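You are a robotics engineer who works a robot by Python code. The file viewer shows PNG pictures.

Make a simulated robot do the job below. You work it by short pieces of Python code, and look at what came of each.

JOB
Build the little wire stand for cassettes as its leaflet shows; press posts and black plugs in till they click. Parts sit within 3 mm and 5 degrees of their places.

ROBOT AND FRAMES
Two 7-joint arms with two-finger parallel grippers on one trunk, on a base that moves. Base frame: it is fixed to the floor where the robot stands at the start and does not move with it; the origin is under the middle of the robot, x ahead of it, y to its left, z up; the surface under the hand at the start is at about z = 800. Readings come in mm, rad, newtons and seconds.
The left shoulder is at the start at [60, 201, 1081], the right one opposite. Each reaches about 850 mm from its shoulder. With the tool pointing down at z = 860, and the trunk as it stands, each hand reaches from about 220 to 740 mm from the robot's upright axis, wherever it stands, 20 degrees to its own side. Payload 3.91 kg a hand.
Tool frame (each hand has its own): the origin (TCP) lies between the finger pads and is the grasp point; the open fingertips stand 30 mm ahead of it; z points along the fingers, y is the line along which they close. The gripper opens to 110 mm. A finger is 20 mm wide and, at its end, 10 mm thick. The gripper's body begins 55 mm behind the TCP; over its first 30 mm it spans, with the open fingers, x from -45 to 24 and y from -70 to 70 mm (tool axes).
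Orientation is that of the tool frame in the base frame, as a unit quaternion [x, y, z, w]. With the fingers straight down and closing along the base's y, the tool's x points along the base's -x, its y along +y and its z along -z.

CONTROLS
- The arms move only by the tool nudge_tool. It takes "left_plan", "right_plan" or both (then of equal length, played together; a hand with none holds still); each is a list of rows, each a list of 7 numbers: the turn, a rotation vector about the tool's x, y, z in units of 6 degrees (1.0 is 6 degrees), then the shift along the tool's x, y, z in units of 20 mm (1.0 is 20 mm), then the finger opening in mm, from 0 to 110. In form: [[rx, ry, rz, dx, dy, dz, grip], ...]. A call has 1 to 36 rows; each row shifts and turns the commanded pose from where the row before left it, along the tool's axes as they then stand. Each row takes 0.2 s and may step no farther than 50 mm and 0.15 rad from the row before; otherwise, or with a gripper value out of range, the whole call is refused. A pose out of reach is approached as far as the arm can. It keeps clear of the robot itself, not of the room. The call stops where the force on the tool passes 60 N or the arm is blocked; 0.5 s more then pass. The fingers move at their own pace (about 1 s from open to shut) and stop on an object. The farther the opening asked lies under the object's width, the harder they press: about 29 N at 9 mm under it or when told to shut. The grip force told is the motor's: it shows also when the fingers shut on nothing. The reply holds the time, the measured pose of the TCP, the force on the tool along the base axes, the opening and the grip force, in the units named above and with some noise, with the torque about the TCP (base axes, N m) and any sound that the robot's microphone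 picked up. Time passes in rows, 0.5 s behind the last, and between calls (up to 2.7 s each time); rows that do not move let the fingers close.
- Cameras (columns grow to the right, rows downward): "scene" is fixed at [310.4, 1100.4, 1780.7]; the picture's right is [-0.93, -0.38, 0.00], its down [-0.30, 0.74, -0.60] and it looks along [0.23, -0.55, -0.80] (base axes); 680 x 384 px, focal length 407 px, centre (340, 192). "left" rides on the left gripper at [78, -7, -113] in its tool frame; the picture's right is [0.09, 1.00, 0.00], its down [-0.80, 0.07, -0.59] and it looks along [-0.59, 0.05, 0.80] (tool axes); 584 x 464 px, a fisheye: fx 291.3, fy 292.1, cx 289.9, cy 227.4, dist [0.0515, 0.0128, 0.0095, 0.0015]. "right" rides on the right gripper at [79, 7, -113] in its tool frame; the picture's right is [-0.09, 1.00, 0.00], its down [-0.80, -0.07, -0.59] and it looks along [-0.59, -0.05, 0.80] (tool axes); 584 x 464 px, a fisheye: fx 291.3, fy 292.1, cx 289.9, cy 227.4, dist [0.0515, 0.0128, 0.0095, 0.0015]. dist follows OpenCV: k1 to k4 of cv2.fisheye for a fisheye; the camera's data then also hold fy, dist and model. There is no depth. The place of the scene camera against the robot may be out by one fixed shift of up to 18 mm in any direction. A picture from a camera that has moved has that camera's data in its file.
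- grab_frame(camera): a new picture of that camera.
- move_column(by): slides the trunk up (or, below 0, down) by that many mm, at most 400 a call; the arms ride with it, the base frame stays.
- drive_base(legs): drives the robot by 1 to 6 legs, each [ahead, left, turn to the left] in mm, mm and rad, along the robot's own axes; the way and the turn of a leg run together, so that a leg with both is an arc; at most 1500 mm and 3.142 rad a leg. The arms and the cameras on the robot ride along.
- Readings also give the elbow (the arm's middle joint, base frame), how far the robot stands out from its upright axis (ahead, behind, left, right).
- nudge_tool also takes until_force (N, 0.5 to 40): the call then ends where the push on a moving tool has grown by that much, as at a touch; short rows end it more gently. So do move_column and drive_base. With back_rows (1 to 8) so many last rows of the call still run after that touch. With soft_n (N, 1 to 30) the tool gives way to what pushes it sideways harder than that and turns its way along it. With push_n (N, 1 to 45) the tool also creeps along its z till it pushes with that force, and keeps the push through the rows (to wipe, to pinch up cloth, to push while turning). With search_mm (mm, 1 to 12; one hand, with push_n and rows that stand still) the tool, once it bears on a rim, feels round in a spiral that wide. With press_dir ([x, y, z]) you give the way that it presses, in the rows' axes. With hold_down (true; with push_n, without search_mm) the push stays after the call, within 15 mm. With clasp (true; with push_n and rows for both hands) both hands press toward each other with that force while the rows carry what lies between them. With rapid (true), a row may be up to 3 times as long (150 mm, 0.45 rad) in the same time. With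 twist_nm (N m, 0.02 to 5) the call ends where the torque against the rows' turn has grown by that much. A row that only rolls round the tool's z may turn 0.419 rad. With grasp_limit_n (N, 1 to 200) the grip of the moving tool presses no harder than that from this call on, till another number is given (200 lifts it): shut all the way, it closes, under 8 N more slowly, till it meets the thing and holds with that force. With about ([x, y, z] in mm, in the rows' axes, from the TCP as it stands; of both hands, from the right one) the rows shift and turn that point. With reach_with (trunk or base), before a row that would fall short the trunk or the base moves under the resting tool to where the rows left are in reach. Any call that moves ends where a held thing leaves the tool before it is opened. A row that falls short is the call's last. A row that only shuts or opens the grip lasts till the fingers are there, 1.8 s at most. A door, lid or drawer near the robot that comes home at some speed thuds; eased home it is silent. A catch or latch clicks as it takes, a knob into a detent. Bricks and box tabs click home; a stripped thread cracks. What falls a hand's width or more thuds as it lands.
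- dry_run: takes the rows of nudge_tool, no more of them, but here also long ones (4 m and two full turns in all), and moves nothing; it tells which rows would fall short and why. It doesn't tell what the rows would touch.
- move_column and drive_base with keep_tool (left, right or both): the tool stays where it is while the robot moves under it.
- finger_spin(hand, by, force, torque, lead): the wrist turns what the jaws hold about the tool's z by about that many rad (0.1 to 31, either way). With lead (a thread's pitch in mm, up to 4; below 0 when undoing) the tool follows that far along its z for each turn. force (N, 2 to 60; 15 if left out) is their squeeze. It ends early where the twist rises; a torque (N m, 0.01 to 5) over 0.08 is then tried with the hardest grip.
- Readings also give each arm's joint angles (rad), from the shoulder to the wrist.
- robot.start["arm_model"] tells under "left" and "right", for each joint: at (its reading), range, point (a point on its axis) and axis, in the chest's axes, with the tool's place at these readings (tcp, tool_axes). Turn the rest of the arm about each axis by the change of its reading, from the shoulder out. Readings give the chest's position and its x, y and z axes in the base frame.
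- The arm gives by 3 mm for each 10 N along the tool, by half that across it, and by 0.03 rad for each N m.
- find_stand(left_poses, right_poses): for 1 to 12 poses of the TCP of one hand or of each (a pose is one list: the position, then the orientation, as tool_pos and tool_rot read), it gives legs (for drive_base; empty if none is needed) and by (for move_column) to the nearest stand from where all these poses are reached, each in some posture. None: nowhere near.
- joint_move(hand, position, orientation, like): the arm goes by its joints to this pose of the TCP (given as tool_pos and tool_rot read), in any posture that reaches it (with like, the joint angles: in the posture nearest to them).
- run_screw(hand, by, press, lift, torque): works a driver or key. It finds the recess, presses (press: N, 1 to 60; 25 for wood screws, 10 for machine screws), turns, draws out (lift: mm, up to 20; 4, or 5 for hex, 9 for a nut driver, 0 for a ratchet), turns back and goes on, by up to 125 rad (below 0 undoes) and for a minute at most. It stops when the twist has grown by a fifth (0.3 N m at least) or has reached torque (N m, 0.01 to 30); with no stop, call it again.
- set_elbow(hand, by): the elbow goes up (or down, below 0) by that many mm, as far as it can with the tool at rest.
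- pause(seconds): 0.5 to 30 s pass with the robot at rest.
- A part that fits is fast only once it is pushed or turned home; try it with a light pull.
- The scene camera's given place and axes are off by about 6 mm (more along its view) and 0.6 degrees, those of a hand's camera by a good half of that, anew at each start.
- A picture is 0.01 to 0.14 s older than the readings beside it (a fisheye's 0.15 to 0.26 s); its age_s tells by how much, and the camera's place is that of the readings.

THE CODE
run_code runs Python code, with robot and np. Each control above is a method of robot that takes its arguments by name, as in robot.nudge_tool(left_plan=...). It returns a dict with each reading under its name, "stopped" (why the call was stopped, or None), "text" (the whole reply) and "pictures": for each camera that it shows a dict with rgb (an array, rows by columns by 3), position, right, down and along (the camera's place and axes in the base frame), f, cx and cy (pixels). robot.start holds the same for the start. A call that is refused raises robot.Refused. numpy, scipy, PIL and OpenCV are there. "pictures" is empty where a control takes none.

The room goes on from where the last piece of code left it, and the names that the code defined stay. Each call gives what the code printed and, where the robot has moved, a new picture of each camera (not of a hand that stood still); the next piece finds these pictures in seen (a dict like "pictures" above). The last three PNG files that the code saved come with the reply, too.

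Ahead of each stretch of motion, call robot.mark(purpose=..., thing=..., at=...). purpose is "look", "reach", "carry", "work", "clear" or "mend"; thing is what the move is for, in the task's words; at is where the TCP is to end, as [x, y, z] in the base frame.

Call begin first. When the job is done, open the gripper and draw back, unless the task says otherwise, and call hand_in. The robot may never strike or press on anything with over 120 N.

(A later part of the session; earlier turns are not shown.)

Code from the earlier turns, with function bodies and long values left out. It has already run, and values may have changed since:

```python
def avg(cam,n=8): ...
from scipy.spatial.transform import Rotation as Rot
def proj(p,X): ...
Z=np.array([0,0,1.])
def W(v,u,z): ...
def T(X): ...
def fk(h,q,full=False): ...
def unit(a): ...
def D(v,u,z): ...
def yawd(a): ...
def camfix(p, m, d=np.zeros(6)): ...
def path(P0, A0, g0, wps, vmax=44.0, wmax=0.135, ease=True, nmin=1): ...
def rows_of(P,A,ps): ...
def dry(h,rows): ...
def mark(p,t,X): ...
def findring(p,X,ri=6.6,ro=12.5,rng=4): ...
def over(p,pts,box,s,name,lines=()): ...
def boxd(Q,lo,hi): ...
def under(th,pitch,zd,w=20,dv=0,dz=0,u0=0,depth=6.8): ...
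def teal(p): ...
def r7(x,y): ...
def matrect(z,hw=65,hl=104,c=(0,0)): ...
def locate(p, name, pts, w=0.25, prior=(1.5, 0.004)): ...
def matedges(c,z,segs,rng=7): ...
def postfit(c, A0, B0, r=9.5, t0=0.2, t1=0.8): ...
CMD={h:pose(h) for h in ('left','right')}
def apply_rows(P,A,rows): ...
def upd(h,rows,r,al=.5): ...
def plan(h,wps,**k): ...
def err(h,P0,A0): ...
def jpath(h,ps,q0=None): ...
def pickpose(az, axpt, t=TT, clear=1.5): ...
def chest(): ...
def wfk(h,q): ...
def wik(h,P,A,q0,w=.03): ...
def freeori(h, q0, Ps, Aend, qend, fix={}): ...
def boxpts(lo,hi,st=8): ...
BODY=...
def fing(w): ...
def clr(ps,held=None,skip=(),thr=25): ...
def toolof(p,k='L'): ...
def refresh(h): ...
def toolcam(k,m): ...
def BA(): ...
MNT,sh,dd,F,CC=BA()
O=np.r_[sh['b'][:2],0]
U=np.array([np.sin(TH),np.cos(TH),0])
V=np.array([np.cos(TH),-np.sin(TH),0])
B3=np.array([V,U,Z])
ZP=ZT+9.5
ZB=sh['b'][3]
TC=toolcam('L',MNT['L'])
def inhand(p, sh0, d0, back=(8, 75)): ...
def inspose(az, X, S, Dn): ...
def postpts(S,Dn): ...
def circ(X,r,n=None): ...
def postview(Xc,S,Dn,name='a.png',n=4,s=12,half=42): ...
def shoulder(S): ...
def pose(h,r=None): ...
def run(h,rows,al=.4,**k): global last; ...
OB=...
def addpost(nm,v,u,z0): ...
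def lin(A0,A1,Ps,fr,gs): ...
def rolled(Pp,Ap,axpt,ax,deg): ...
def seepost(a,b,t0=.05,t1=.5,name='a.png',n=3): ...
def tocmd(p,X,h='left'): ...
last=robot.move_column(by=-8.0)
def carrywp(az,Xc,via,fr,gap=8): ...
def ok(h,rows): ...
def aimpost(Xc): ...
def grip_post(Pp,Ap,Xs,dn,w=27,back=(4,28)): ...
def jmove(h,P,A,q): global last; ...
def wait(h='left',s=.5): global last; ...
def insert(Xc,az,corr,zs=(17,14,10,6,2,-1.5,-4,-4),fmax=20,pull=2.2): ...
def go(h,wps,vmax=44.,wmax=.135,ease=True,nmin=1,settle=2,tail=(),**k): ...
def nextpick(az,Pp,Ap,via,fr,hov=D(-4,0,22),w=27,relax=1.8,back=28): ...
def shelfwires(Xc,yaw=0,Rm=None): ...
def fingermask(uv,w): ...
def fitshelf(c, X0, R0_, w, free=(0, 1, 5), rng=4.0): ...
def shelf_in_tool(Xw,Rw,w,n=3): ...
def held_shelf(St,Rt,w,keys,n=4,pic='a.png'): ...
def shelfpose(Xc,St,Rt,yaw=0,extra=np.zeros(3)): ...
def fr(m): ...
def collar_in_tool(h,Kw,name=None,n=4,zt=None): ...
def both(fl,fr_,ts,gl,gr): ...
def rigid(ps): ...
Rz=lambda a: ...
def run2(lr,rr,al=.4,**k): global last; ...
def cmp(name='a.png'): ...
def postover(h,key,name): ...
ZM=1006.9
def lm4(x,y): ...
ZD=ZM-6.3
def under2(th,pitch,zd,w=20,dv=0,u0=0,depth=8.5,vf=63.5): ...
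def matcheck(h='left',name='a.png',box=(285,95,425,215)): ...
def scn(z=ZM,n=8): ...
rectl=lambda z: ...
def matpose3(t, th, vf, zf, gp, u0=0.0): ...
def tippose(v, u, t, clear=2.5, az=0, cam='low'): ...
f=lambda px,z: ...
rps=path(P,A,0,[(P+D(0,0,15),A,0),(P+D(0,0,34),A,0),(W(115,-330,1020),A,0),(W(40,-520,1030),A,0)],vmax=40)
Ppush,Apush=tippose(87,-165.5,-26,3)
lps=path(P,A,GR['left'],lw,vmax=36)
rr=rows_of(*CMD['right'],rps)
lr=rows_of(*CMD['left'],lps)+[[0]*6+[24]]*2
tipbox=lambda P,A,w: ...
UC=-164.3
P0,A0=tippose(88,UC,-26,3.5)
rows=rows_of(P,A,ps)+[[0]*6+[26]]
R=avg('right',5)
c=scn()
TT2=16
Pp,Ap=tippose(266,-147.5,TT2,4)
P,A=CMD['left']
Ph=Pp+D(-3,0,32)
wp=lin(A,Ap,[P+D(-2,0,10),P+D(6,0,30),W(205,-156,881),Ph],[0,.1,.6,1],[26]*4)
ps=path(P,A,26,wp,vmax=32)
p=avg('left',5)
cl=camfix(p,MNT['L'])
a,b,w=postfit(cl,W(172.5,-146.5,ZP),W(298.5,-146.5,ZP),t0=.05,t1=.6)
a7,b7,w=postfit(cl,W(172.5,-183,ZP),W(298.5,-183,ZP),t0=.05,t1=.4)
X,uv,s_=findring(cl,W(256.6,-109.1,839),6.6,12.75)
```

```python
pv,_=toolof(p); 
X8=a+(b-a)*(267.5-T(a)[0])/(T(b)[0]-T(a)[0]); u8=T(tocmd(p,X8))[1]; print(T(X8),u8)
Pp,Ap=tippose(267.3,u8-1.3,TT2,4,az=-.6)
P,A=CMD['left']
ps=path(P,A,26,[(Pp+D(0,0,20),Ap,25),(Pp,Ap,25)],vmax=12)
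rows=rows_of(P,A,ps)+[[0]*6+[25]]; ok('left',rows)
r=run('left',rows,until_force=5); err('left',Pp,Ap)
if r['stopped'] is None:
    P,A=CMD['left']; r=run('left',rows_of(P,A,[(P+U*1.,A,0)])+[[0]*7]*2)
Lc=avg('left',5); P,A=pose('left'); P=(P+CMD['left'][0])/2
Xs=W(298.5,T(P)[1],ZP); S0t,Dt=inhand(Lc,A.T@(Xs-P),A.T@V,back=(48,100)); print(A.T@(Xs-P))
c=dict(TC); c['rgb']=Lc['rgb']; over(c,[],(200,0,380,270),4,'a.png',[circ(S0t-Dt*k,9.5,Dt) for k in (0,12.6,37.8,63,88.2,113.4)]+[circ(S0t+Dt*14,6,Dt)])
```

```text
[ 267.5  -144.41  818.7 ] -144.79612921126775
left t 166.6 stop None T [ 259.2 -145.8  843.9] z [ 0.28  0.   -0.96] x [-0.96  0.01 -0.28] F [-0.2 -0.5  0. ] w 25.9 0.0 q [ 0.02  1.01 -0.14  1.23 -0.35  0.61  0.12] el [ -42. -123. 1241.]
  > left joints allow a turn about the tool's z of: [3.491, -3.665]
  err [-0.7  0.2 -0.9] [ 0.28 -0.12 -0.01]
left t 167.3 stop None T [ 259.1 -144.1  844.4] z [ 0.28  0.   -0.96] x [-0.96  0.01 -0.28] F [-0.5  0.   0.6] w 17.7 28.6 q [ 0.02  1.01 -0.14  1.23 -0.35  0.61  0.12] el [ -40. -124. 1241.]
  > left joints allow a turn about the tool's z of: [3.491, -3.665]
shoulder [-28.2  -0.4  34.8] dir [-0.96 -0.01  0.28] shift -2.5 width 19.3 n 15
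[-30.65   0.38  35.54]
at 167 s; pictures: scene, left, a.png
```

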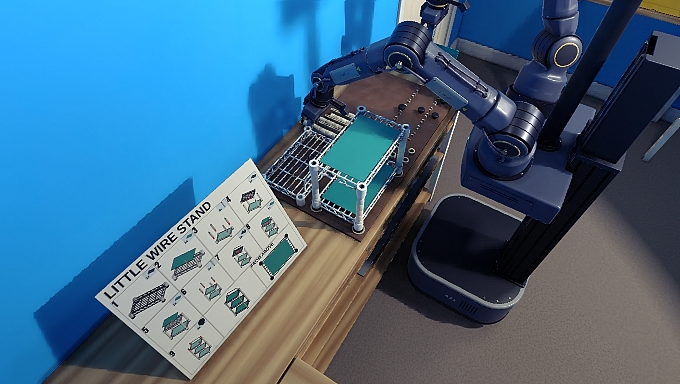

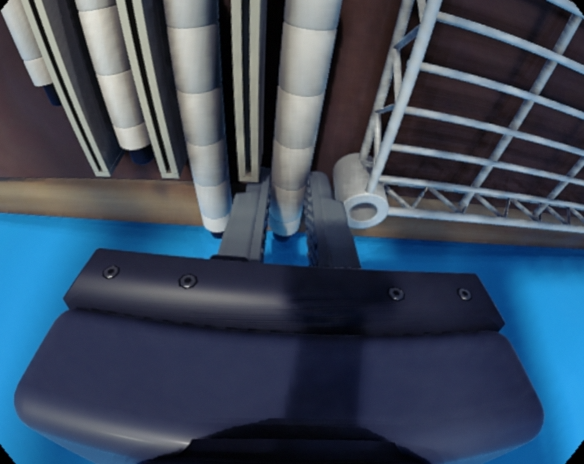

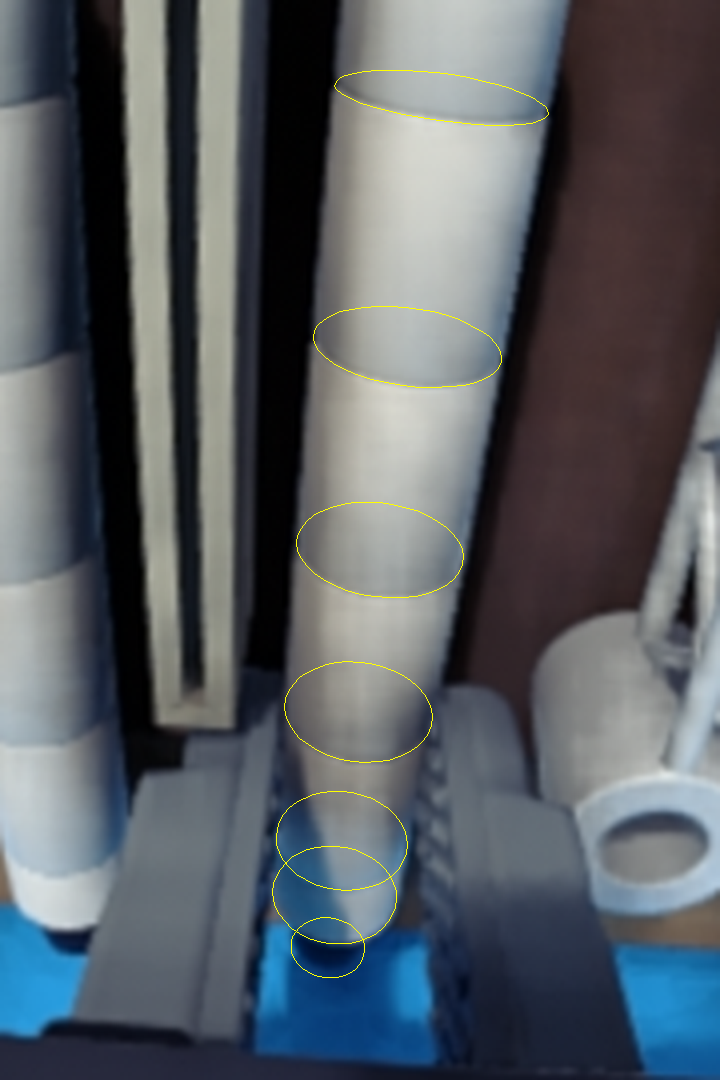

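```python
def inspose(az,X,S,Dn):
    # tool pose (camera on top) with the post upright and its lower shoulder at X
    h=yawd(az); y=np.cross(h,Z)
    yt=unit(np.array([0,1,0])-Dn*Dn[1]); Mt=np.stack([Dn,yt,np.cross(Dn,yt)],1); Mw=np.stack([-Z,y,np.cross(-Z,y)],1)
    A=Mw@Mt.T; return X-A@S,A
def track(h,ps,q=None,w=.03,every=2):
    q=np.array(last[h+'_joint angles']) if q is None else q; Rc,c_=chest()
    for i,(P,A,g) in enumerate(ps):
        q,e1,e2=wik(h,P,A,q,w)
        if i%every==0 or i==len(ps)-1:
            pts=fk(h,q,True)[2]; print(i,T(P).round(),q.round(2),round(e1,1),'el',T(Rc@pts[3]+c_).round(),'wr',T(Rc@pts[5]+c_).round())
    return q
Xc=W(70,120,ZM); AZ=-45
Pi,Ai=inspose(AZ,Xc+Z*22,S0t,Dt); print(T(Pi),B3@Ai[:,2],B3@Ai[:,0])
P,A=CMD['left']; print(np.degrees(Rot.from_matrix(A.T@Ai).magnitude()),B3@Rot.from_matrix(Ai@A.T).as_rotvec())
wp=[(P+D(-2,0,16),A,0),(P+D(-10,0,42),A,0)]+lin(A,Ai,[W(235,-125,960),W(195,-50,1060),W(130,50,1090),Pi+Z*16],[.1,.38,.72,1],[0]*4)+[(Pi,Ai,0)]
ps=path(P,A,0,wp); clr(ps[1:],held=postpts(S0t,Dt),thr=30,skip=('tray','slots')); track('left',ps); dry('left',rows_of(P,A,ps))
```

```text
[  51.86  138.19 1065.68] [ 0.68 -0.68 -0.28] [ 0.2  -0.19  0.96]
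149.62485657499198 [-1.76  0.75  1.78]
clear 21 {('body', 'cFR'): (29.5, 0), ('held', 'wall'): (25.3, 0), ('body', 'leaf'): (0.0, 17), ('held', 'cFL'): (7.9, 20), ('held', 'shelf2'): (8.0, 20)}
0 [ 255. -145.  870.] [ 0.01  0.96 -0.13  1.25 -0.34  0.65  0.12] 0.0 el [ -50. -120. 1255.] wr [ 198. -144. 1067.]
2 [ 238. -129.  949.] [ 0.06  0.8  -0.07  1.24 -0.21  0.87  0.13] 0.0 el [ -86.  -95. 1291.] wr [ 191. -108. 1148.]
4 [ 223. -105. 1000.] [ 0.15  0.72 -0.03  1.16 -0.06  1.07  0.19] 0.0 el [-107.  -71. 1302.] wr [ 186.  -56. 1195.]
6 [ 209.  -77. 1038.] [ 0.24  0.67 -0.01  1.08  0.09  1.24  0.27] 0.0 el [-122.  -51. 1304.] wr [ 175.    0. 1225.]
8 [ 194.  -48. 1061.] [0.35 0.65 0.01 1.03 0.24 1.36 0.37] 0.0 el [-135.  -31. 1303.] wr [ 157.   55. 1234.]
10 [ 176.  -19. 1075.] [0.46 0.63 0.01 1.02 0.38 1.44 0.48] 0.0 el [-148.  -12. 1300.] wr [ 132.  107. 1230.]
12 [ 157.   11. 1085.] [0.58 0.61 0.02 1.03 0.53 1.5  0.59] 0.0 el [-164.    5. 1298.] wr [  99.  153. 1220.]
14 [ 136.   42. 1090.] [0.69 0.59 0.01 1.06 0.67 1.54 0.7 ] 0.0 el [-181.   20. 1296.] wr [  61.  194. 1204.]
16 [ 107.   78. 1090.] [ 0.81  0.57 -0.    1.11  0.81  1.58  0.8 ] 0.0 el [-200.   34. 1294.] wr [  12.  234. 1183.]
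18 [  71.  118. 1087.] [ 0.95  0.56 -0.03  1.16  0.94  1.63  0.9 ] 0.0 el [-221.   47. 1292.] wr [ -46.  270. 1161.]
20 [  52.  138. 1082.] [ 1.02  0.55 -0.05  1.24  1.05  1.61  1.02] 0.0 el [-234.   51. 1293.] wr [ -87.  278. 1139.]
21 [  52.  138. 1066.] [ 1.03  0.57 -0.05  1.25  1.06  1.6   0.99] 0.0 el [-232.   56. 1287.] wr [ -87.  278. 1122.]
dry 22 every row is in reach
at 167 s; pictures: scene
```

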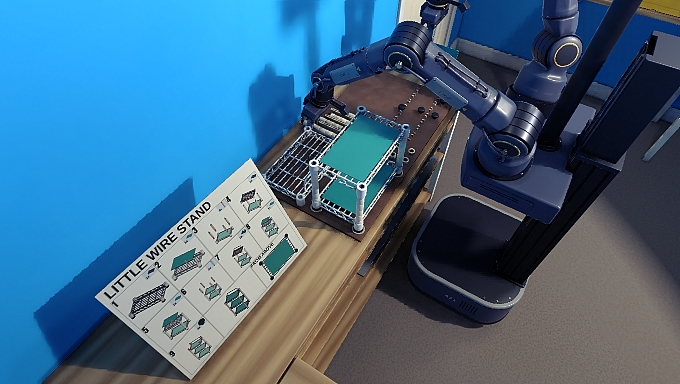

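```python
OB.pop('leaf')
for i in range(5): OB['leaf%d'%i]=([20+60*i,235,800],[320,660,808+57*(i+1)])
def clr2(ps,held=None,skip=(),thr=25):
    B=np.array([V,U,Z]); out={}
    for i,(P,A,g) in enumerate(ps):
        for nm,pts in (('body',BODY),('fing',fing(max(g,19) if held is not None else g)),('held',held)):
            if pts is None: continue
            Q=(P+pts@A.T-O)@B.T
            for k,(lo,hi) in OB.items():
                if k in skip: continue
                d=boxd(Q,lo,hi)
                if d<thr and d<out.get((nm,k),(1e9,))[0]: out[(nm,k)]=(round(float(d),1),i)
    print('clear',len(ps),out); return min([v[0] for v in out.values()]+[thr])
assert clr2(ps[1:],held=postpts(S0t,Dt),thr=30,skip=('tray','slots'))>5
mark('carry','upper post 1',Pi)
go('left',wp)
def aim2(Xc,name='a.png'):
    p=avg('left',5); c=camfix(p,MNT['L']); P,A=toolof(p); S,Dn=inhand(p,S0t,Dt,back=(48,100)); Xs=P+A@S0t; dn=A@Dt
    print('shoulder',T(Xs).round(1),'axis',(B3@dn).round(3))
    uv=proj(c,Xc+Z*10).round().astype(int); half=45
    over(c,[],(uv[0]-half,uv[1]-half,uv[0]+half,uv[1]+half),10,name,[circ(Xc,6.6),circ(Xc,12.75),circ(Xs,9.5,dn),circ(Xs+dn*14,6,dn)])
    for k in [(70,120),(70,-120),(-70,-120),(-70,120)]:
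        uv=proj(c,W(*k,ZM))
        if 10<uv[0]<574 and 10<uv[1]<245 and (W(*k,ZM)-c['position'])@c['along']>0:
            X,uv,s_=findring(c,W(*k,ZM),6.6,12.75); print(k,(T(X)-[*k,ZM]).round(1),round(s_,2))
    cs=scn(); uv=proj(cs,Xc+Z*30).round().astype(int)
    over(cs,[],(uv[0]-30,uv[1]-40,uv[0]+30,uv[1]+25),14,'b.png',[circ(Xc,6.6),circ(Xc,12.75),circ(Xs,9.5,dn),circ(Xs+dn*14,6,dn),circ(Xs-dn*126,9.5,dn)])
    return p
p=aim2(Xc)
```

```text
clear 21 {('body', 'cFR'): (29.5, 0), ('held', 'wall'): (25.3, 0), ('held', 'cFL'): (7.9, 20), ('held', 'shelf2'): (8.0, 20)}
left t 173.0 stop None T [  51.8  138.1 1065.2] z [ 0.68 -0.68 -0.27] x [ 0.2  -0.18  0.96] F [-0.1  0.1 -1.6] w 17.7 28.9 q [ 1.03  0.57 -0.05  1.26  1.06  1.59  0.99] el [-233.   53. 1286.]
  > left joints allow a turn about the tool's z of: [4.189, -2.094]
  err [-0.  -0.1 -0.4] [-0.12 -0.1   0.08]
shoulder [-28.4  -0.4  34.9] dir [-0.96 -0.01  0.28] shift 0.2 width 19.0 n 15
shoulder [  70.   120.2 1028.6] axis [ 0. -0. -1.]
(70, 120) [0.5 0.2 0. ] 0.72
(70, -120) [ 0.2 -1.9  0. ] 1.72
(-70, -120) [-0.7 -1.5  0. ] 1.81
[(array([-4.2,  6.8]), np.float64(0.42)), (array([ 1.2, -0.7]), np.float64(0.04)), (array([-2.1,  1.7]), np.float64(1.97)), (array([0.3, 0.9]), np.float64(1.56))]
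at 173 s; pictures: scene, left, a.png, b.png
```

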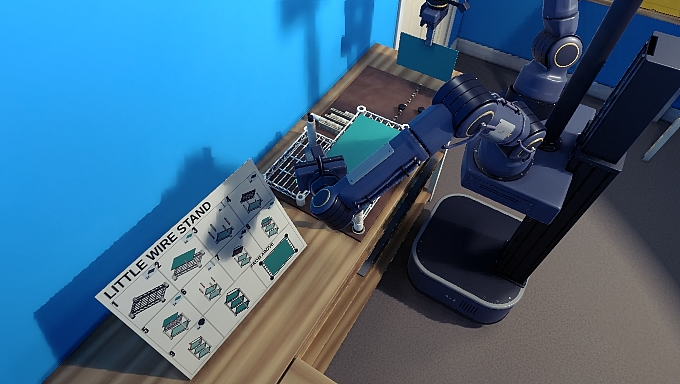

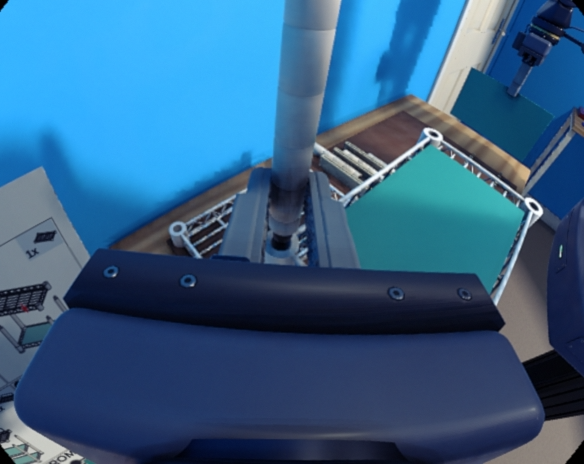

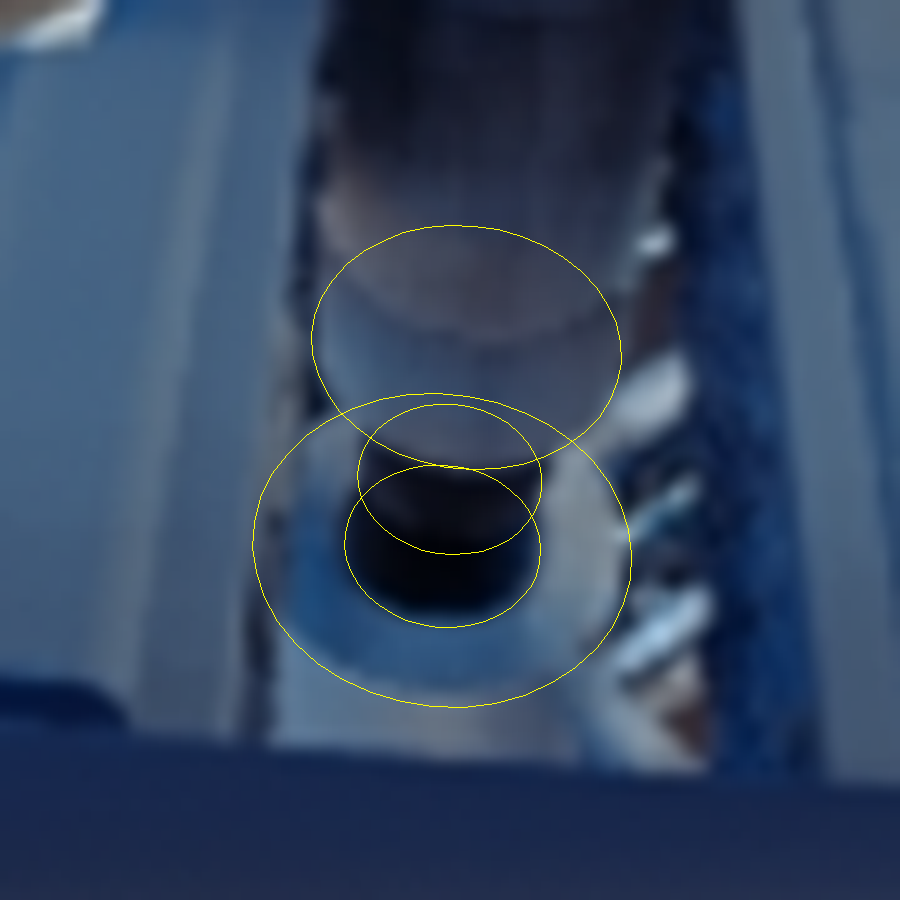

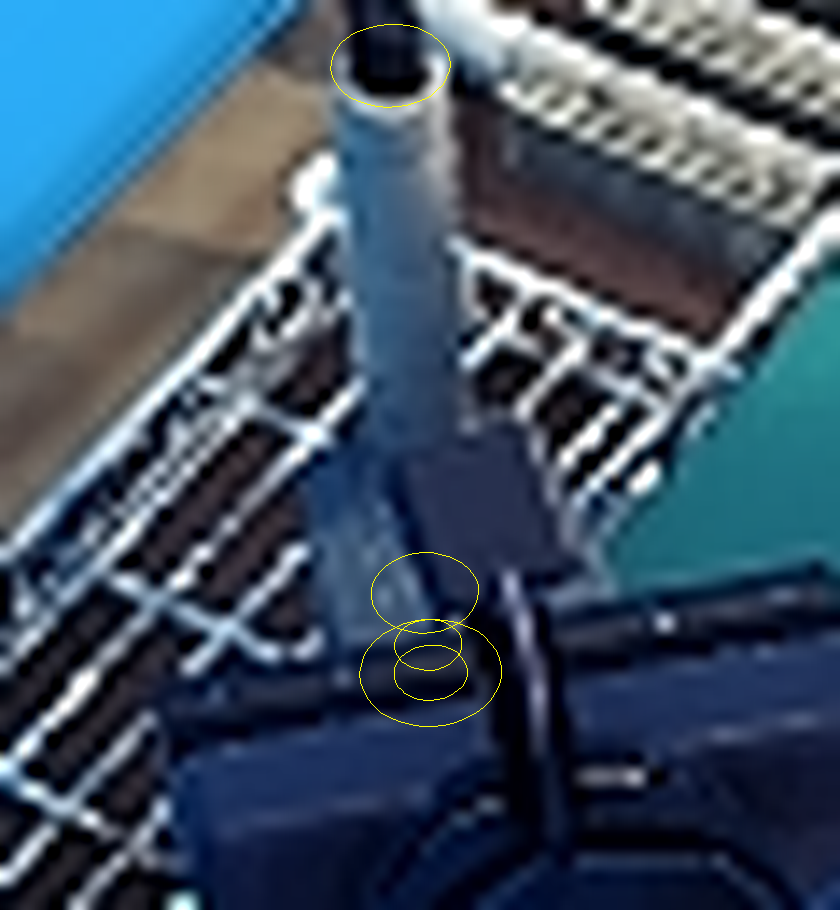

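```python
r=insert(Xc,AZ,D(.5,-.5,0)); print(r['text'][-500:]); print(r.get('left_mean force'))
```

```text
left t 175.4 stop None T [  52.2  137.9 1043.7] z [ 0.68 -0.68 -0.27] x [ 0.2  -0.19  0.96] F [ 2.5  3.2 -0.9] w 17.7 29.3 q [ 1.03  0.6  -0.05  1.28  1.06  1.57  0.94] el [-231.   62. 1274.]
  > left joints allow a turn about the tool's z of: [5.061, -2.094]
  > heard: snap
shoulder - collar [ 0.75 -0.11  0.19]
3, -0.02, -0.07]
right_width: 0.4
right_finger_force: 29.2
right_joint angles: [-0.592, 0.428, -0.346, 1.785, -0.223, 1.056, 0.389]
right_elbow: [219.7, -195.9, 1390.2]
left joints allow a turn about the tool's z of: [5.061, -2.094]
trunk travel left (down, up): [-517.0, 73.0]
robot x, y, heading: [84.2, 65.8, -0.168]
stands out: [482.0, 287.0, 728.0, 296.0]
chest position: [85.4, 66.2, 1072.7]
chest axes: [[0.9858, -0.1678, -0.0019], [0.1678, 0.9858, -0.0016], [0.0021, 0.0013, 1.0]]
heard: snap
[2.94, 2.97, -0.16]
at 175 s; pictures: scene, left
```

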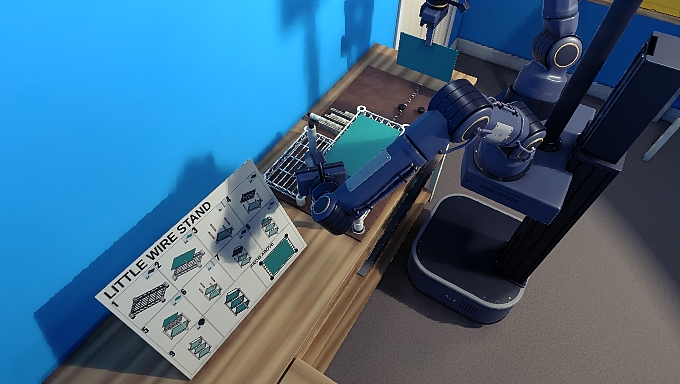

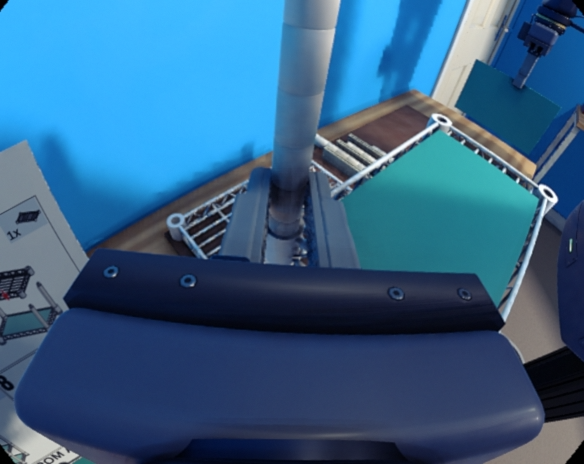

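```python
P,A=CMD['left']; print(T(P))
r=run('left',rows_of(P,A,[(P+Z*1.5+D(.5,.5,0),A,0)])+[[0]*7]*2,al=0); print(r['left_mean force'],r['left_wrist_torque'],shoulder(S0t)-T(Xc))
p=avg('left',4); print(inhand(p,S0t,Dt,back=(48,100)))
c=camfix(p,MNT['L']); P,A=toolof(p); Xs=P+A@S0t; dn=A@Dt
over(c,[],(240,190,330,280),10,'a.png',[circ(Xc,12.75),circ(Xs,9.5,dn)])
```

```text
[  52.38  137.62 1045.88]
left t 176.1 stop None T [  52.4  137.3 1045.9] z [ 0.68 -0.68 -0.28] x [ 0.2  -0.19  0.96] F [ 0.5  0.4 -3.2] w 17.7 28.9 q [ 1.03  0.6  -0.05  1.28  1.06  1.57  0.94] el [-230.   59. 1283.]
  > left joints allow a turn about the tool's z of: [5.061, -2.094]
[1.34, 1.23, -2.84] [0.28, -0.27, 0.08] [ 0.85 -0.52  2.24]
shoulder [-28.5   0.1  34.9] dir [-0.96 -0.01  0.28] shift 0.3 width 18.9 n 15
(array([-28.54,   0.07,  34.93]), array([-0.96, -0.  ,  0.28]))
at 176 s; pictures: scene, a.png
```

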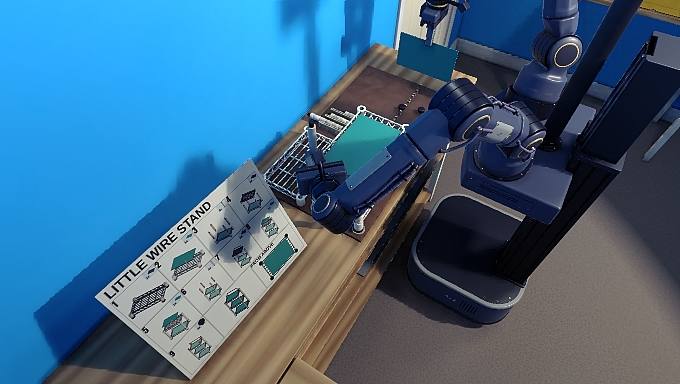

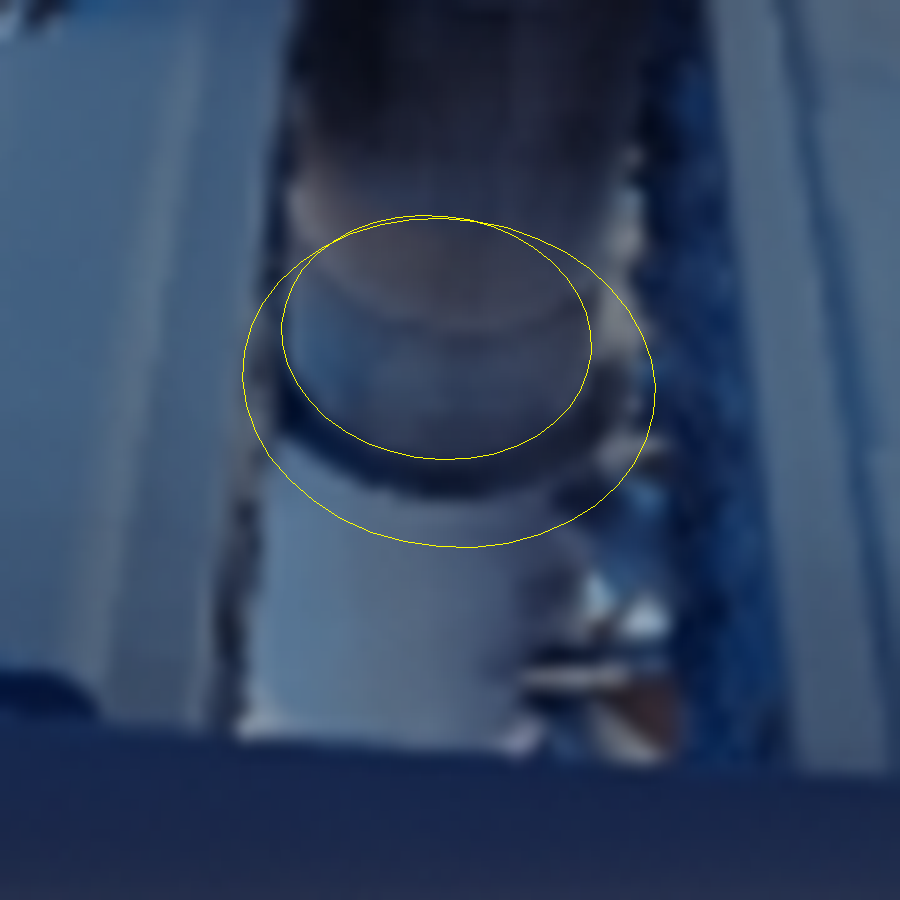

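```python
addpost('FL2',70,120,ZM)
def nextpick2(az,Ph,Ap,via,fr,down,w=26,back=26,lift=6,skip=('tray','slots')):
    P,A=CMD['left']; P1_=P-Z*down; P0_=P1_+Z*1.
    wp=[(P0_-yawd(az)*back+Z*lift,A,36)]+lin(A,Ap,via+[Ph],fr+[1],[32]+[w]*len(via))
    ps=path(P0_,A,36,wp); m=clr2(ps[1:],thr=25,skip=skip)
    rows=rows_of(P,A,[(P1_,A,0),(P1_,A,0),(P0_,A,36)]+ps+[(Ph,Ap,w)]*2); ok('left',rows); return rows,ps,m
Pp,Ap=tippose(267.5,-186.5,TT2,3.5); Ph=Pp+D(-3,0,32)
rows,ps,m=nextpick2(AZ,Ph,Ap,[W(0,110,1075),W(20,10,1110),W(130,-120,1075),W(225,-180,960)],[.1,.4,.75,.96],down=5.2)
track('left',ps); print(len(rows))
```

```text
clear 22 {('fing', 'FL2'): (7.8, 0), ('body', 'FL2'): (0.0, 5)}
0 [  36.  156. 1048.] [ 1.07  0.62 -0.06  1.21  1.05  1.64  0.96] 0.0 el [-233.   67. 1273.] wr [-103.  296. 1105.]
2 [   0.  111. 1075.] [ 1.05  0.45 -0.05  1.38  0.91  1.66  0.75] 0.0 el [-254.   36. 1314.] wr [-118.  262. 1147.]
4 [   3.   75. 1091.] [ 0.98  0.36 -0.02  1.43  0.79  1.63  0.62] 0.0 el [-259.   14. 1335.] wr [ -94.  230. 1183.]
6 [  10.   43. 1105.] [0.9  0.3  0.02 1.45 0.66 1.58 0.51] 0.0 el [-265.   -5. 1350.] wr [ -67.  196. 1217.]
8 [  20.   11. 1110.] [0.8  0.24 0.07 1.49 0.53 1.5  0.43] 0.0 el [-270.  -21. 1361.] wr [ -40.  154. 1243.]
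10 [  39.  -26. 1107.] [0.69 0.22 0.13 1.52 0.39 1.39 0.38] 0.0 el [-269.  -31. 1366.] wr [  -8.  102. 1260.]
12 [  71.  -65. 1098.] [0.55 0.26 0.19 1.52 0.22 1.27 0.37] 0.0 el [-254.  -34. 1364.] wr [  34.   41. 1269.]
14 [ 110. -102. 1084.] [0.39 0.34 0.23 1.49 0.02 1.17 0.39] 0.0 el [-223.  -39. 1357.] wr [  75.  -21. 1269.]
16 [ 150. -136. 1060.] [ 0.24  0.45  0.22  1.44 -0.19  1.08  0.4 ] 0.0 el [-183.  -51. 1346.] wr [ 114.  -82. 1255.]
18 [ 198. -168. 1003.] [ 0.11  0.64  0.17  1.38 -0.4   0.94  0.39] 0.0 el [-126.  -74. 1320.] wr [ 155. -141. 1202.]
20 [ 238. -183.  932.] [ 0.05  0.84  0.11  1.31 -0.56  0.81  0.37] 0.0 el [ -77. -100. 1282.] wr [ 185. -177. 1130.]
22 [ 257. -186.  876.] [ 0.04  0.97  0.07  1.25 -0.61  0.72  0.37] 0.0 el [ -48. -113. 1247.] wr [ 201. -186. 1073.]
28
at 176 s; pictures: scene
```

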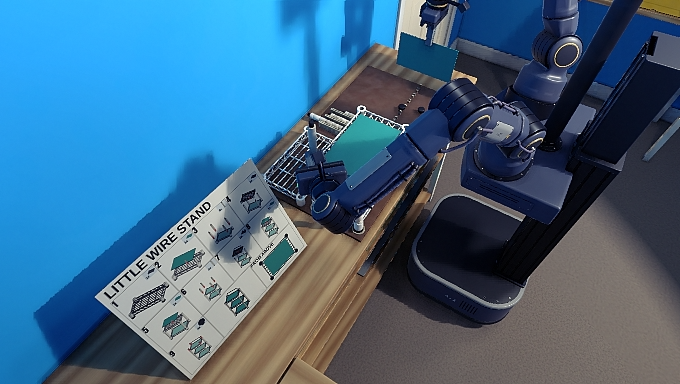

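```python
rows,ps,m=nextpick2(AZ,Ph,Ap,[W(-8,118,1068),W(-30,20,1100),W(25,-85,1112),W(135,-155,1070),W(225,-184,960)],[.04,.3,.55,.8,.97],down=5.2)
track('left',ps,every=3); print(len(rows),m)
print(clr2(ps[3:],thr=40,skip=('tray','slots')))
```

```text
clear 23 {('fing', 'FL2'): (15.8, 0)}
0 [  36.  156. 1048.] [ 1.07  0.62 -0.06  1.21  1.05  1.64  0.97] 0.0 el [-233.   67. 1273.] wr [-102.  296. 1105.]
3 [ -19.   87. 1080.] [ 1.06  0.37 -0.05  1.5   0.88  1.65  0.68] 0.0 el [-267.   19. 1332.] wr [-134.  239. 1156.]
6 [ -30.   33. 1097.] [0.97 0.22 0.   1.6  0.69 1.58 0.47] 0.0 el [-285.  -18. 1362.] wr [-113.  188. 1203.]
9 [ -14.  -30. 1108.] [0.82 0.1  0.12 1.7  0.52 1.43 0.37] 0.0 el [-303.  -49. 1380.] wr [ -72.  111. 1245.]
12 [  30.  -90. 1112.] [0.62 0.12 0.26 1.69 0.29 1.26 0.41] 0.0 el [-295.  -52. 1380.] wr [ -10.   24. 1277.]
15 [  93. -135. 1091.] [ 0.4   0.28  0.33  1.59 -0.04  1.12  0.48] 0.0 el [-240.  -43. 1365.] wr [  59.  -58. 1278.]
18 [ 171. -169. 1038.] [ 0.19  0.54  0.29  1.44 -0.39  1.01  0.47] 0.0 el [-157.  -59. 1334.] wr [ 130. -133. 1236.]
21 [ 238. -185.  933.] [ 0.09  0.84  0.19  1.31 -0.65  0.82  0.42] 0.0 el [ -76.  -91. 1277.] wr [ 184. -180. 1130.]
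23 [ 257. -186.  876.] [ 0.09  0.98  0.15  1.25 -0.7   0.74  0.42] 0.0 el [ -48. -102. 1242.] wr [ 201. -186. 1073.]
29 15.8
clear 21 {('body', 'cFR'): (38.3, 18), ('body', 'wall'): (34.7, 20)}
34.7
at 176 s; pictures: scene
```

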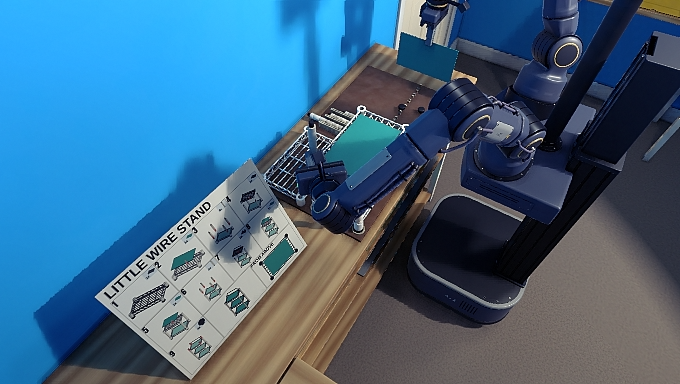

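```python
def nextpick2(az,Ph,Ap,via,fr,down,w=26,back=26,lift=6,skip=('tray','slots'),wo=36):
    P,A=CMD['left']; P1_=P-Z*down; P0_=P1_+Z*1.2
    wp=[(P0_-yawd(az)*back+Z*lift,A,wo)]+lin(A,Ap,via+[Ph],fr+[1],[wo-4]+[w]*len(via))
    ps=path(P0_,A,wo,wp); m=clr2(ps[1:],thr=25,skip=skip)
    rows=rows_of(P,A,[(P1_,A,0),(P1_,A,0),(P0_,A,0)])+[[0]*6+[wo]]+rows_of(P0_,A,ps+[(Ph,Ap,w)]*2); ok('left',rows); return rows,ps,m
rows,ps,m=nextpick2(AZ,Ph,Ap,[W(-8,118,1068),W(-30,20,1100),W(25,-85,1112),W(135,-155,1070),W(225,-184,960)],[.04,.3,.55,.8,.97],down=5.2)
assert m>10
mark('reach','upper post 2',Pp)
run('left',rows); err('left',Ph,Ap)
def see2(u0,name='a.png',w=26):
    p=avg('left',5); cl=camfix(p,MNT['L'])
    a,b,wd=postfit(cl,W(172.5,u0,ZP),W(298.5,u0,ZP),t0=.08,t1=.65); print(T(a),T(b),wd,'tool',T(toolof(p)[0]))
    over(cl,[],(190,60,420,290),4.5,name,[circ(b,9.5,V),circ(b-unit(b-a)*63,9.5,V),circ(b-unit(b-a)*88.2,9.5,V)]+[[W(247.5,k-4.75,834),W(247.5,k+4.75,834)] for k in (-164,-201,-238)]+tipbox(Pp,Ap,w))
    return p,a,b
p,a,b=see2(-186.5); c=scn(); over(c,[],(285,75,425,215),7,'b.png',[circ(W(70,120,ZM+126),9.5),circ(W(70,120,ZM),12.75),rectl(ZD+2)])
```

```text
clear 23 {('fing', 'FL2'): (15.9, 0)}
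left t 183.5 stop None T [ 256.9 -186.   875.8] z [ 0.28  0.   -0.96] x [-0.96 -0.   -0.28] F [ 0.6  0.4 -0.5] w 26.0 0.0 q [ 0.09  0.97  0.15  1.26 -0.71  0.74  0.43] el [ -48.  -98. 1244.]
  > left joints allow a turn about the tool's z of: [3.665, -3.491]
  err [-0.2  0.5 -0.5] [ 0.18 -0.07  0.2 ]
[ 175.9  -186.66  818.7 ] [ 297.5  -187.12  818.7 ] 24.199999999999946 tool [ 257.12 -185.9   876.44]
[(array([-1.6,  3.6]), np.float64(0.85)), (array([-1.3,  1.5]), np.float64(1.81)), (array([-2. ,  0.6]), np.float64(1.91)), (array([-1.3,  1.8]), np.float64(1.74))]
at 184 s; pictures: scene, left, a.png, b.png
```

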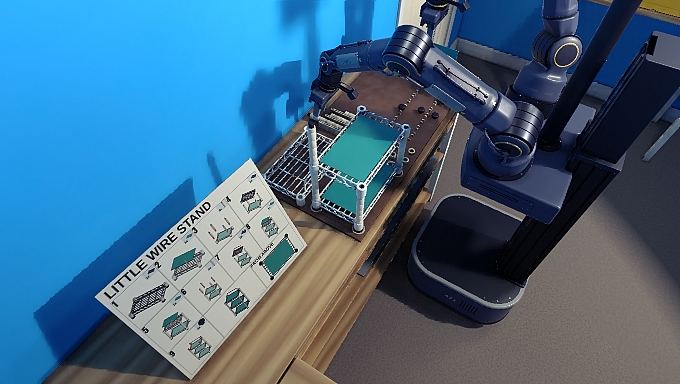

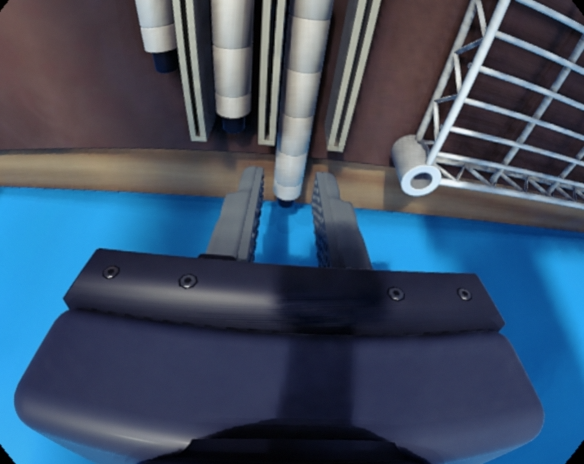

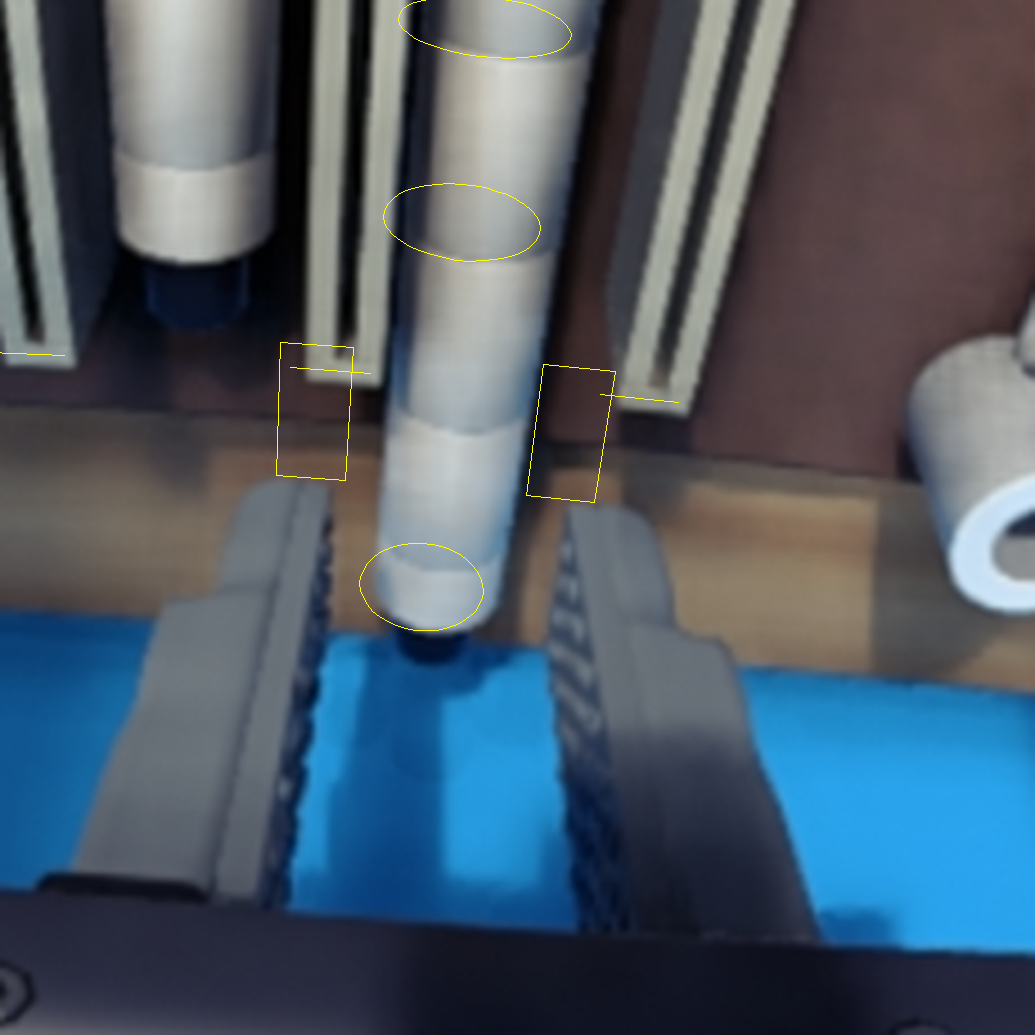

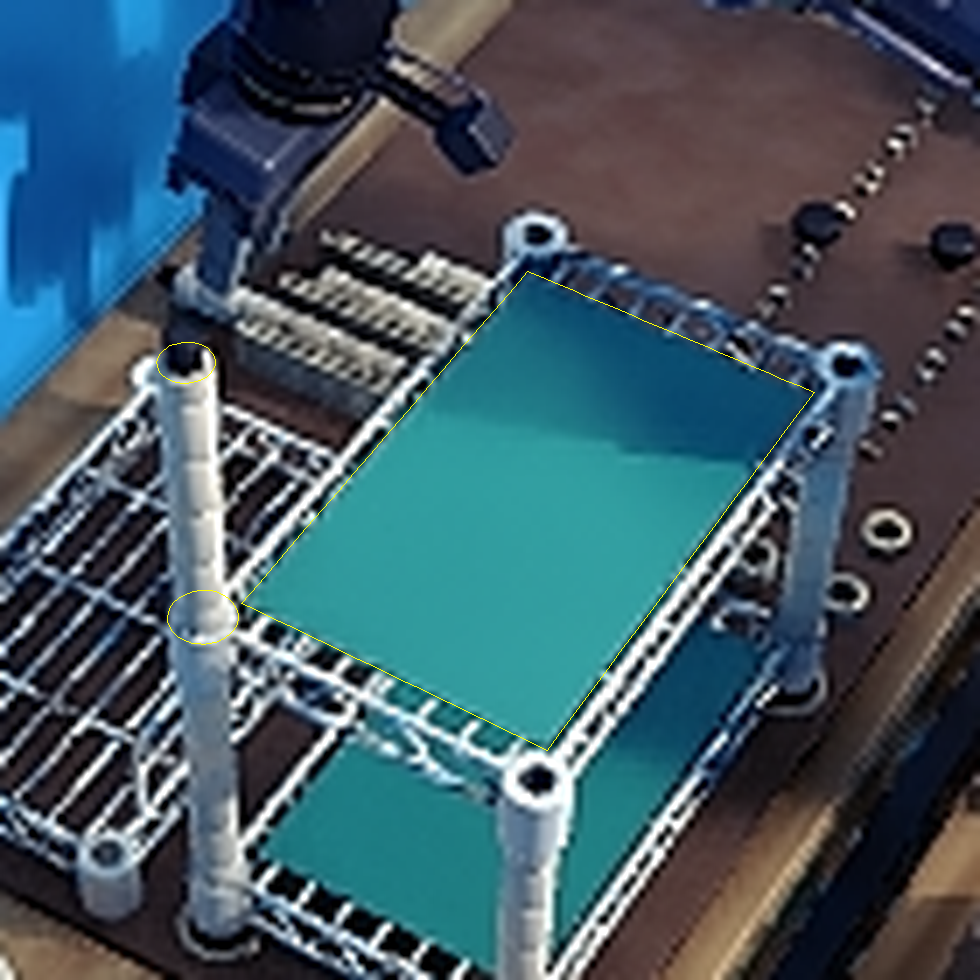

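```python
def grip2(p,v0,u0,az=0,clear=3.5,w=26,vs=297):
    u_=T(tocmd(p,W(v0,u0,ZP)))[1]
    Pp,Ap=tippose(v0,u_,TT2,clear,az=az); P,A=CMD['left']
    ps=path(P,A,w,[(Pp+D(0,0,20),Ap,w),(Pp,Ap,w)],vmax=12)
    rows=rows_of(P,A,ps)+[[0]*6+[w]]+[[0]*7]*2; ok('left',rows)
    r=run('left',rows); err('left',Pp,Ap)
    Lc=avg('left',5); P,A=pose('left'); P=(P+CMD['left'][0])/2
    Xs=W(vs,T(P)[1],ZP); S,Dn=inhand(Lc,A.T@(Xs-P),A.T@yawd(az),back=(48,100)); print(A.T@(Xs-P))
    c=dict(TC); c['rgb']=Lc['rgb']; over(c,[],(200,0,380,270),4,'a.png',[circ(S-Dn*k,9.5,Dn) for k in (0,12.6,37.8,63,88.2,113.4)]+[circ(S+Dn*14,6,Dn)])
    return S,Dn
S0t,Dt=grip2(p,267.3,-184.6)
```

```text
left t 185.5 stop None T [ 259.3 -184.5  843.8] z [ 0.27  0.   -0.96] x [-0.96 -0.   -0.27] F [ 0.1 -0.1  0.2] w 17.7 28.7 q [ 0.1   1.04  0.13  1.23 -0.72  0.69  0.43] el [ -36. -104. 1224.]
  > left joints allow a turn about the tool's z of: [3.665, -3.491]
  err [-0.7  0.5 -0.5] [0.15 0.08 0.16]
shoulder [-27.6  -1.3  34.1] dir [-0.96 -0.    0.27] shift -1.6 width 21.5 n 15
[-29.13  -0.17  34.58]
at 186 s; pictures: scene, left, a.png
```

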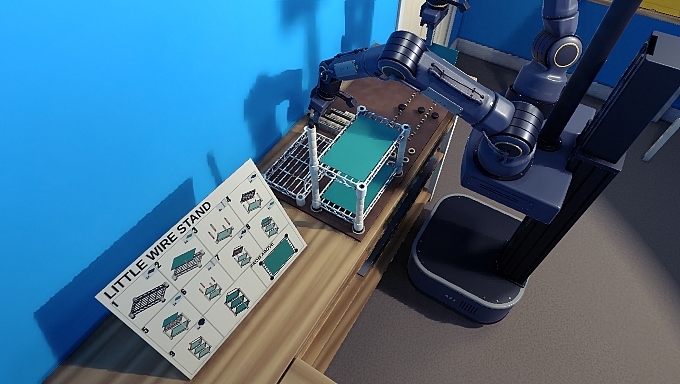

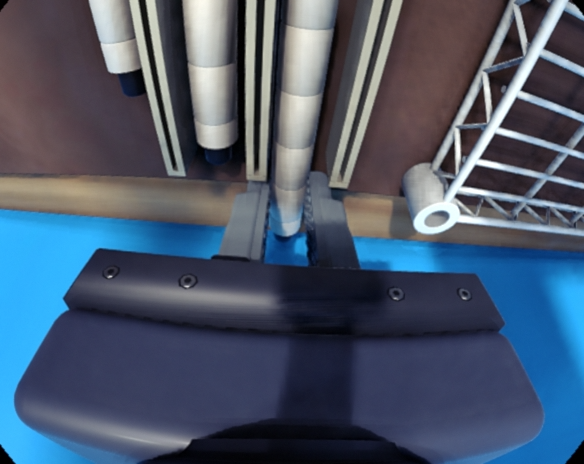

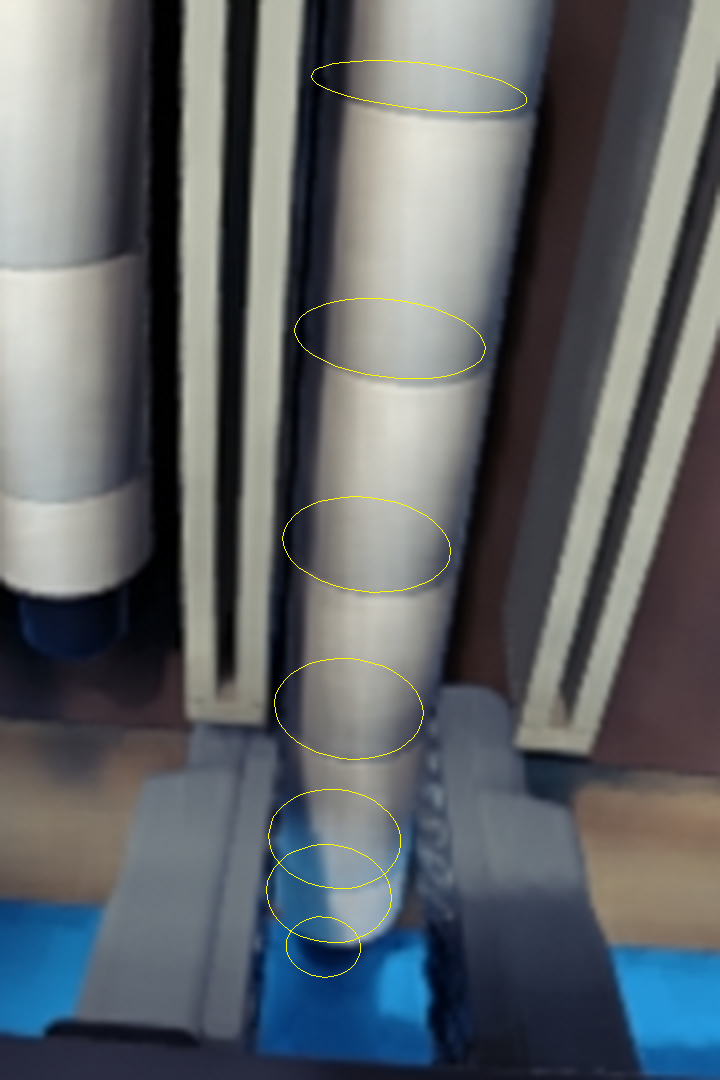

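```python
S0t=np.array([-28.0,-.1,34.3]); Dt=unit(np.array([-.9617,0,.274]))
Xc=W(-70,120,ZM); AZ=-45
Pi,Ai=inspose(AZ,Xc+Z*22,S0t,Dt)
P,A=CMD['left']
wp=[(P+D(-2,0,16),A,0),(P+D(-10,0,42),A,0)]+lin(A,Ai,[W(228,-175,960),W(160,-135,1062),W(45,-55,1105),W(-55,60,1105),Pi+Z*16],[.06,.25,.52,.82,1],[0]*5)+[(Pi,Ai,0)]
ps=path(P,A,0,wp); m=clr2(ps[1:],held=postpts(S0t,Dt),thr=35,skip=('tray','slots')); track('left',ps,every=3); dry('left',rows_of(P,A,ps))
```

```text
clear 22 {('held', 'wall'): (26.6, 0), ('body', 'cFR'): (34.5, 1), ('body', 'FL2'): (28.4, 13), ('held', 'shelf2'): (8.0, 21), ('held', 'cNL'): (7.9, 21)}
0 [ 255. -185.  869.] [ 0.1   0.98  0.14  1.26 -0.71  0.72  0.42] 0.0 el [ -46. -102. 1240.] wr [ 199. -185. 1066.]
3 [ 217. -169.  984.] [ 0.17  0.72  0.26  1.32 -0.49  0.95  0.42] 0.0 el [-107.  -68. 1300.] wr [ 172. -144. 1183.]
6 [ 161. -136. 1061.] [ 0.34  0.5   0.33  1.38 -0.18  1.11  0.48] 0.0 el [-174.  -38. 1334.] wr [ 126.  -69. 1252.]
9 [  96.  -94. 1094.] [0.57 0.31 0.33 1.5  0.15 1.21 0.48] 0.0 el [-238.  -28. 1356.] wr [  58.   11. 1266.]
12 [  35.  -46. 1105.] [0.79 0.2  0.24 1.6  0.44 1.34 0.44] 0.0 el [-279.  -33. 1369.] wr [ -18.   90. 1249.]
15 [ -20.   11. 1105.] [0.99 0.18 0.12 1.63 0.65 1.53 0.46] 0.0 el [-293.  -28. 1368.] wr [ -97.  163. 1218.]
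18 [ -62.   73. 1104.] [1.16 0.25 0.01 1.57 0.8  1.71 0.59] 0.0 el [-292.   -5. 1354.] wr [-169.  227. 1187.]
21 [ -88.  138. 1082.] [ 1.29  0.4  -0.06  1.47  0.95  1.8   0.79] 0.0 el [-290.   34. 1323.] wr [-227.  277. 1138.]
22 [ -88.  138. 1065.] [ 1.3   0.43 -0.07  1.48  0.95  1.78  0.76] 0.0 el [-288.   41. 1316.] wr [-227.  277. 1121.]
dry 23 every row is in reach
at 186 s; pictures: scene
```

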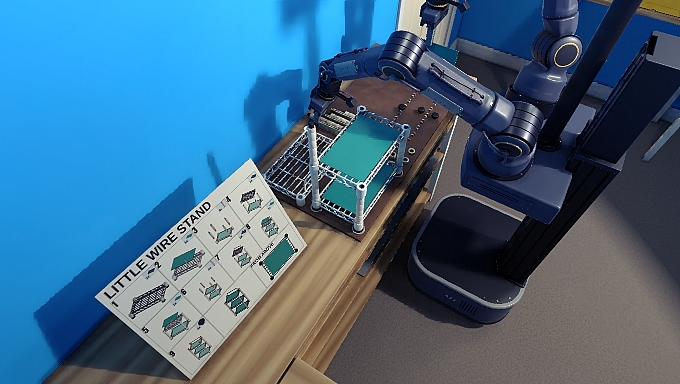

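```python
AZ=-39; Pi,Ai=inspose(AZ,Xc+Z*22,S0t,Dt)
wp=[(P+D(-2,0,16),A,0),(P+D(-10,0,42),A,0)]+lin(A,Ai,[W(228,-175,960),W(160,-135,1062),W(45,-55,1105),W(-55,60,1105),Pi+Z*16],[.06,.25,.52,.82,1],[0]*5)+[(Pi,Ai,0)]
ps=path(P,A,0,wp); m=clr2(ps[1:],held=postpts(S0t,Dt),thr=35,skip=('tray','slots')); assert m>6
mark('carry','upper post 2',Pi)
go('left',wp); p=aim2(Xc)
```

```text
clear 22 {('held', 'wall'): (26.9, 0), ('body', 'cFR'): (34.2, 1), ('body', 'FL2'): (31.2, 13), ('held', 'shelf2'): (8.0, 21), ('held', 'cNL'): (7.9, 21)}
left t 191.4 stop None T [ -89.7  137.2 1063.7] z [ 0.74 -0.61 -0.27] x [ 0.21 -0.17  0.96] F [ 0.1  0.1 -1.3] w 17.7 28.9 q [ 1.35  0.38 -0.02  1.57  0.99  1.7   0.75] el [-301.   35. 1328.]
  > left joints allow a turn about the tool's z of: [3.84, -2.269]
  err [ 0.   1.3 -1.5] [-0.08 -0.18 -0.27]
shoulder [-28.3  -0.1  34.4] dir [-0.96 -0.    0.27] shift 0.3 width 18.7 n 13
shoulder [ -70.   121.8 1027.9] axis [ 0. -0. -1.]
(70, 120) [ 1.6 -3.7  0. ] 0.11
(70, -120) [ 1.  -2.7  0. ] 1.47
(-70, -120) [-0.1 -2.2  0. ] 1.69
(-70, 120) [-0.5 -0.2  0. ] 1.04
[(array([-2.3,  3.5]), np.float64(0.65)), (array([3.6, 2.1]), np.float64(0.87)), (array([-2.1,  0.8]), np.float64(1.95)), (array([-2.3,  1.8]), np.float64(1.9))]
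at 191 s; pictures: scene, left, a.png, b.png
```

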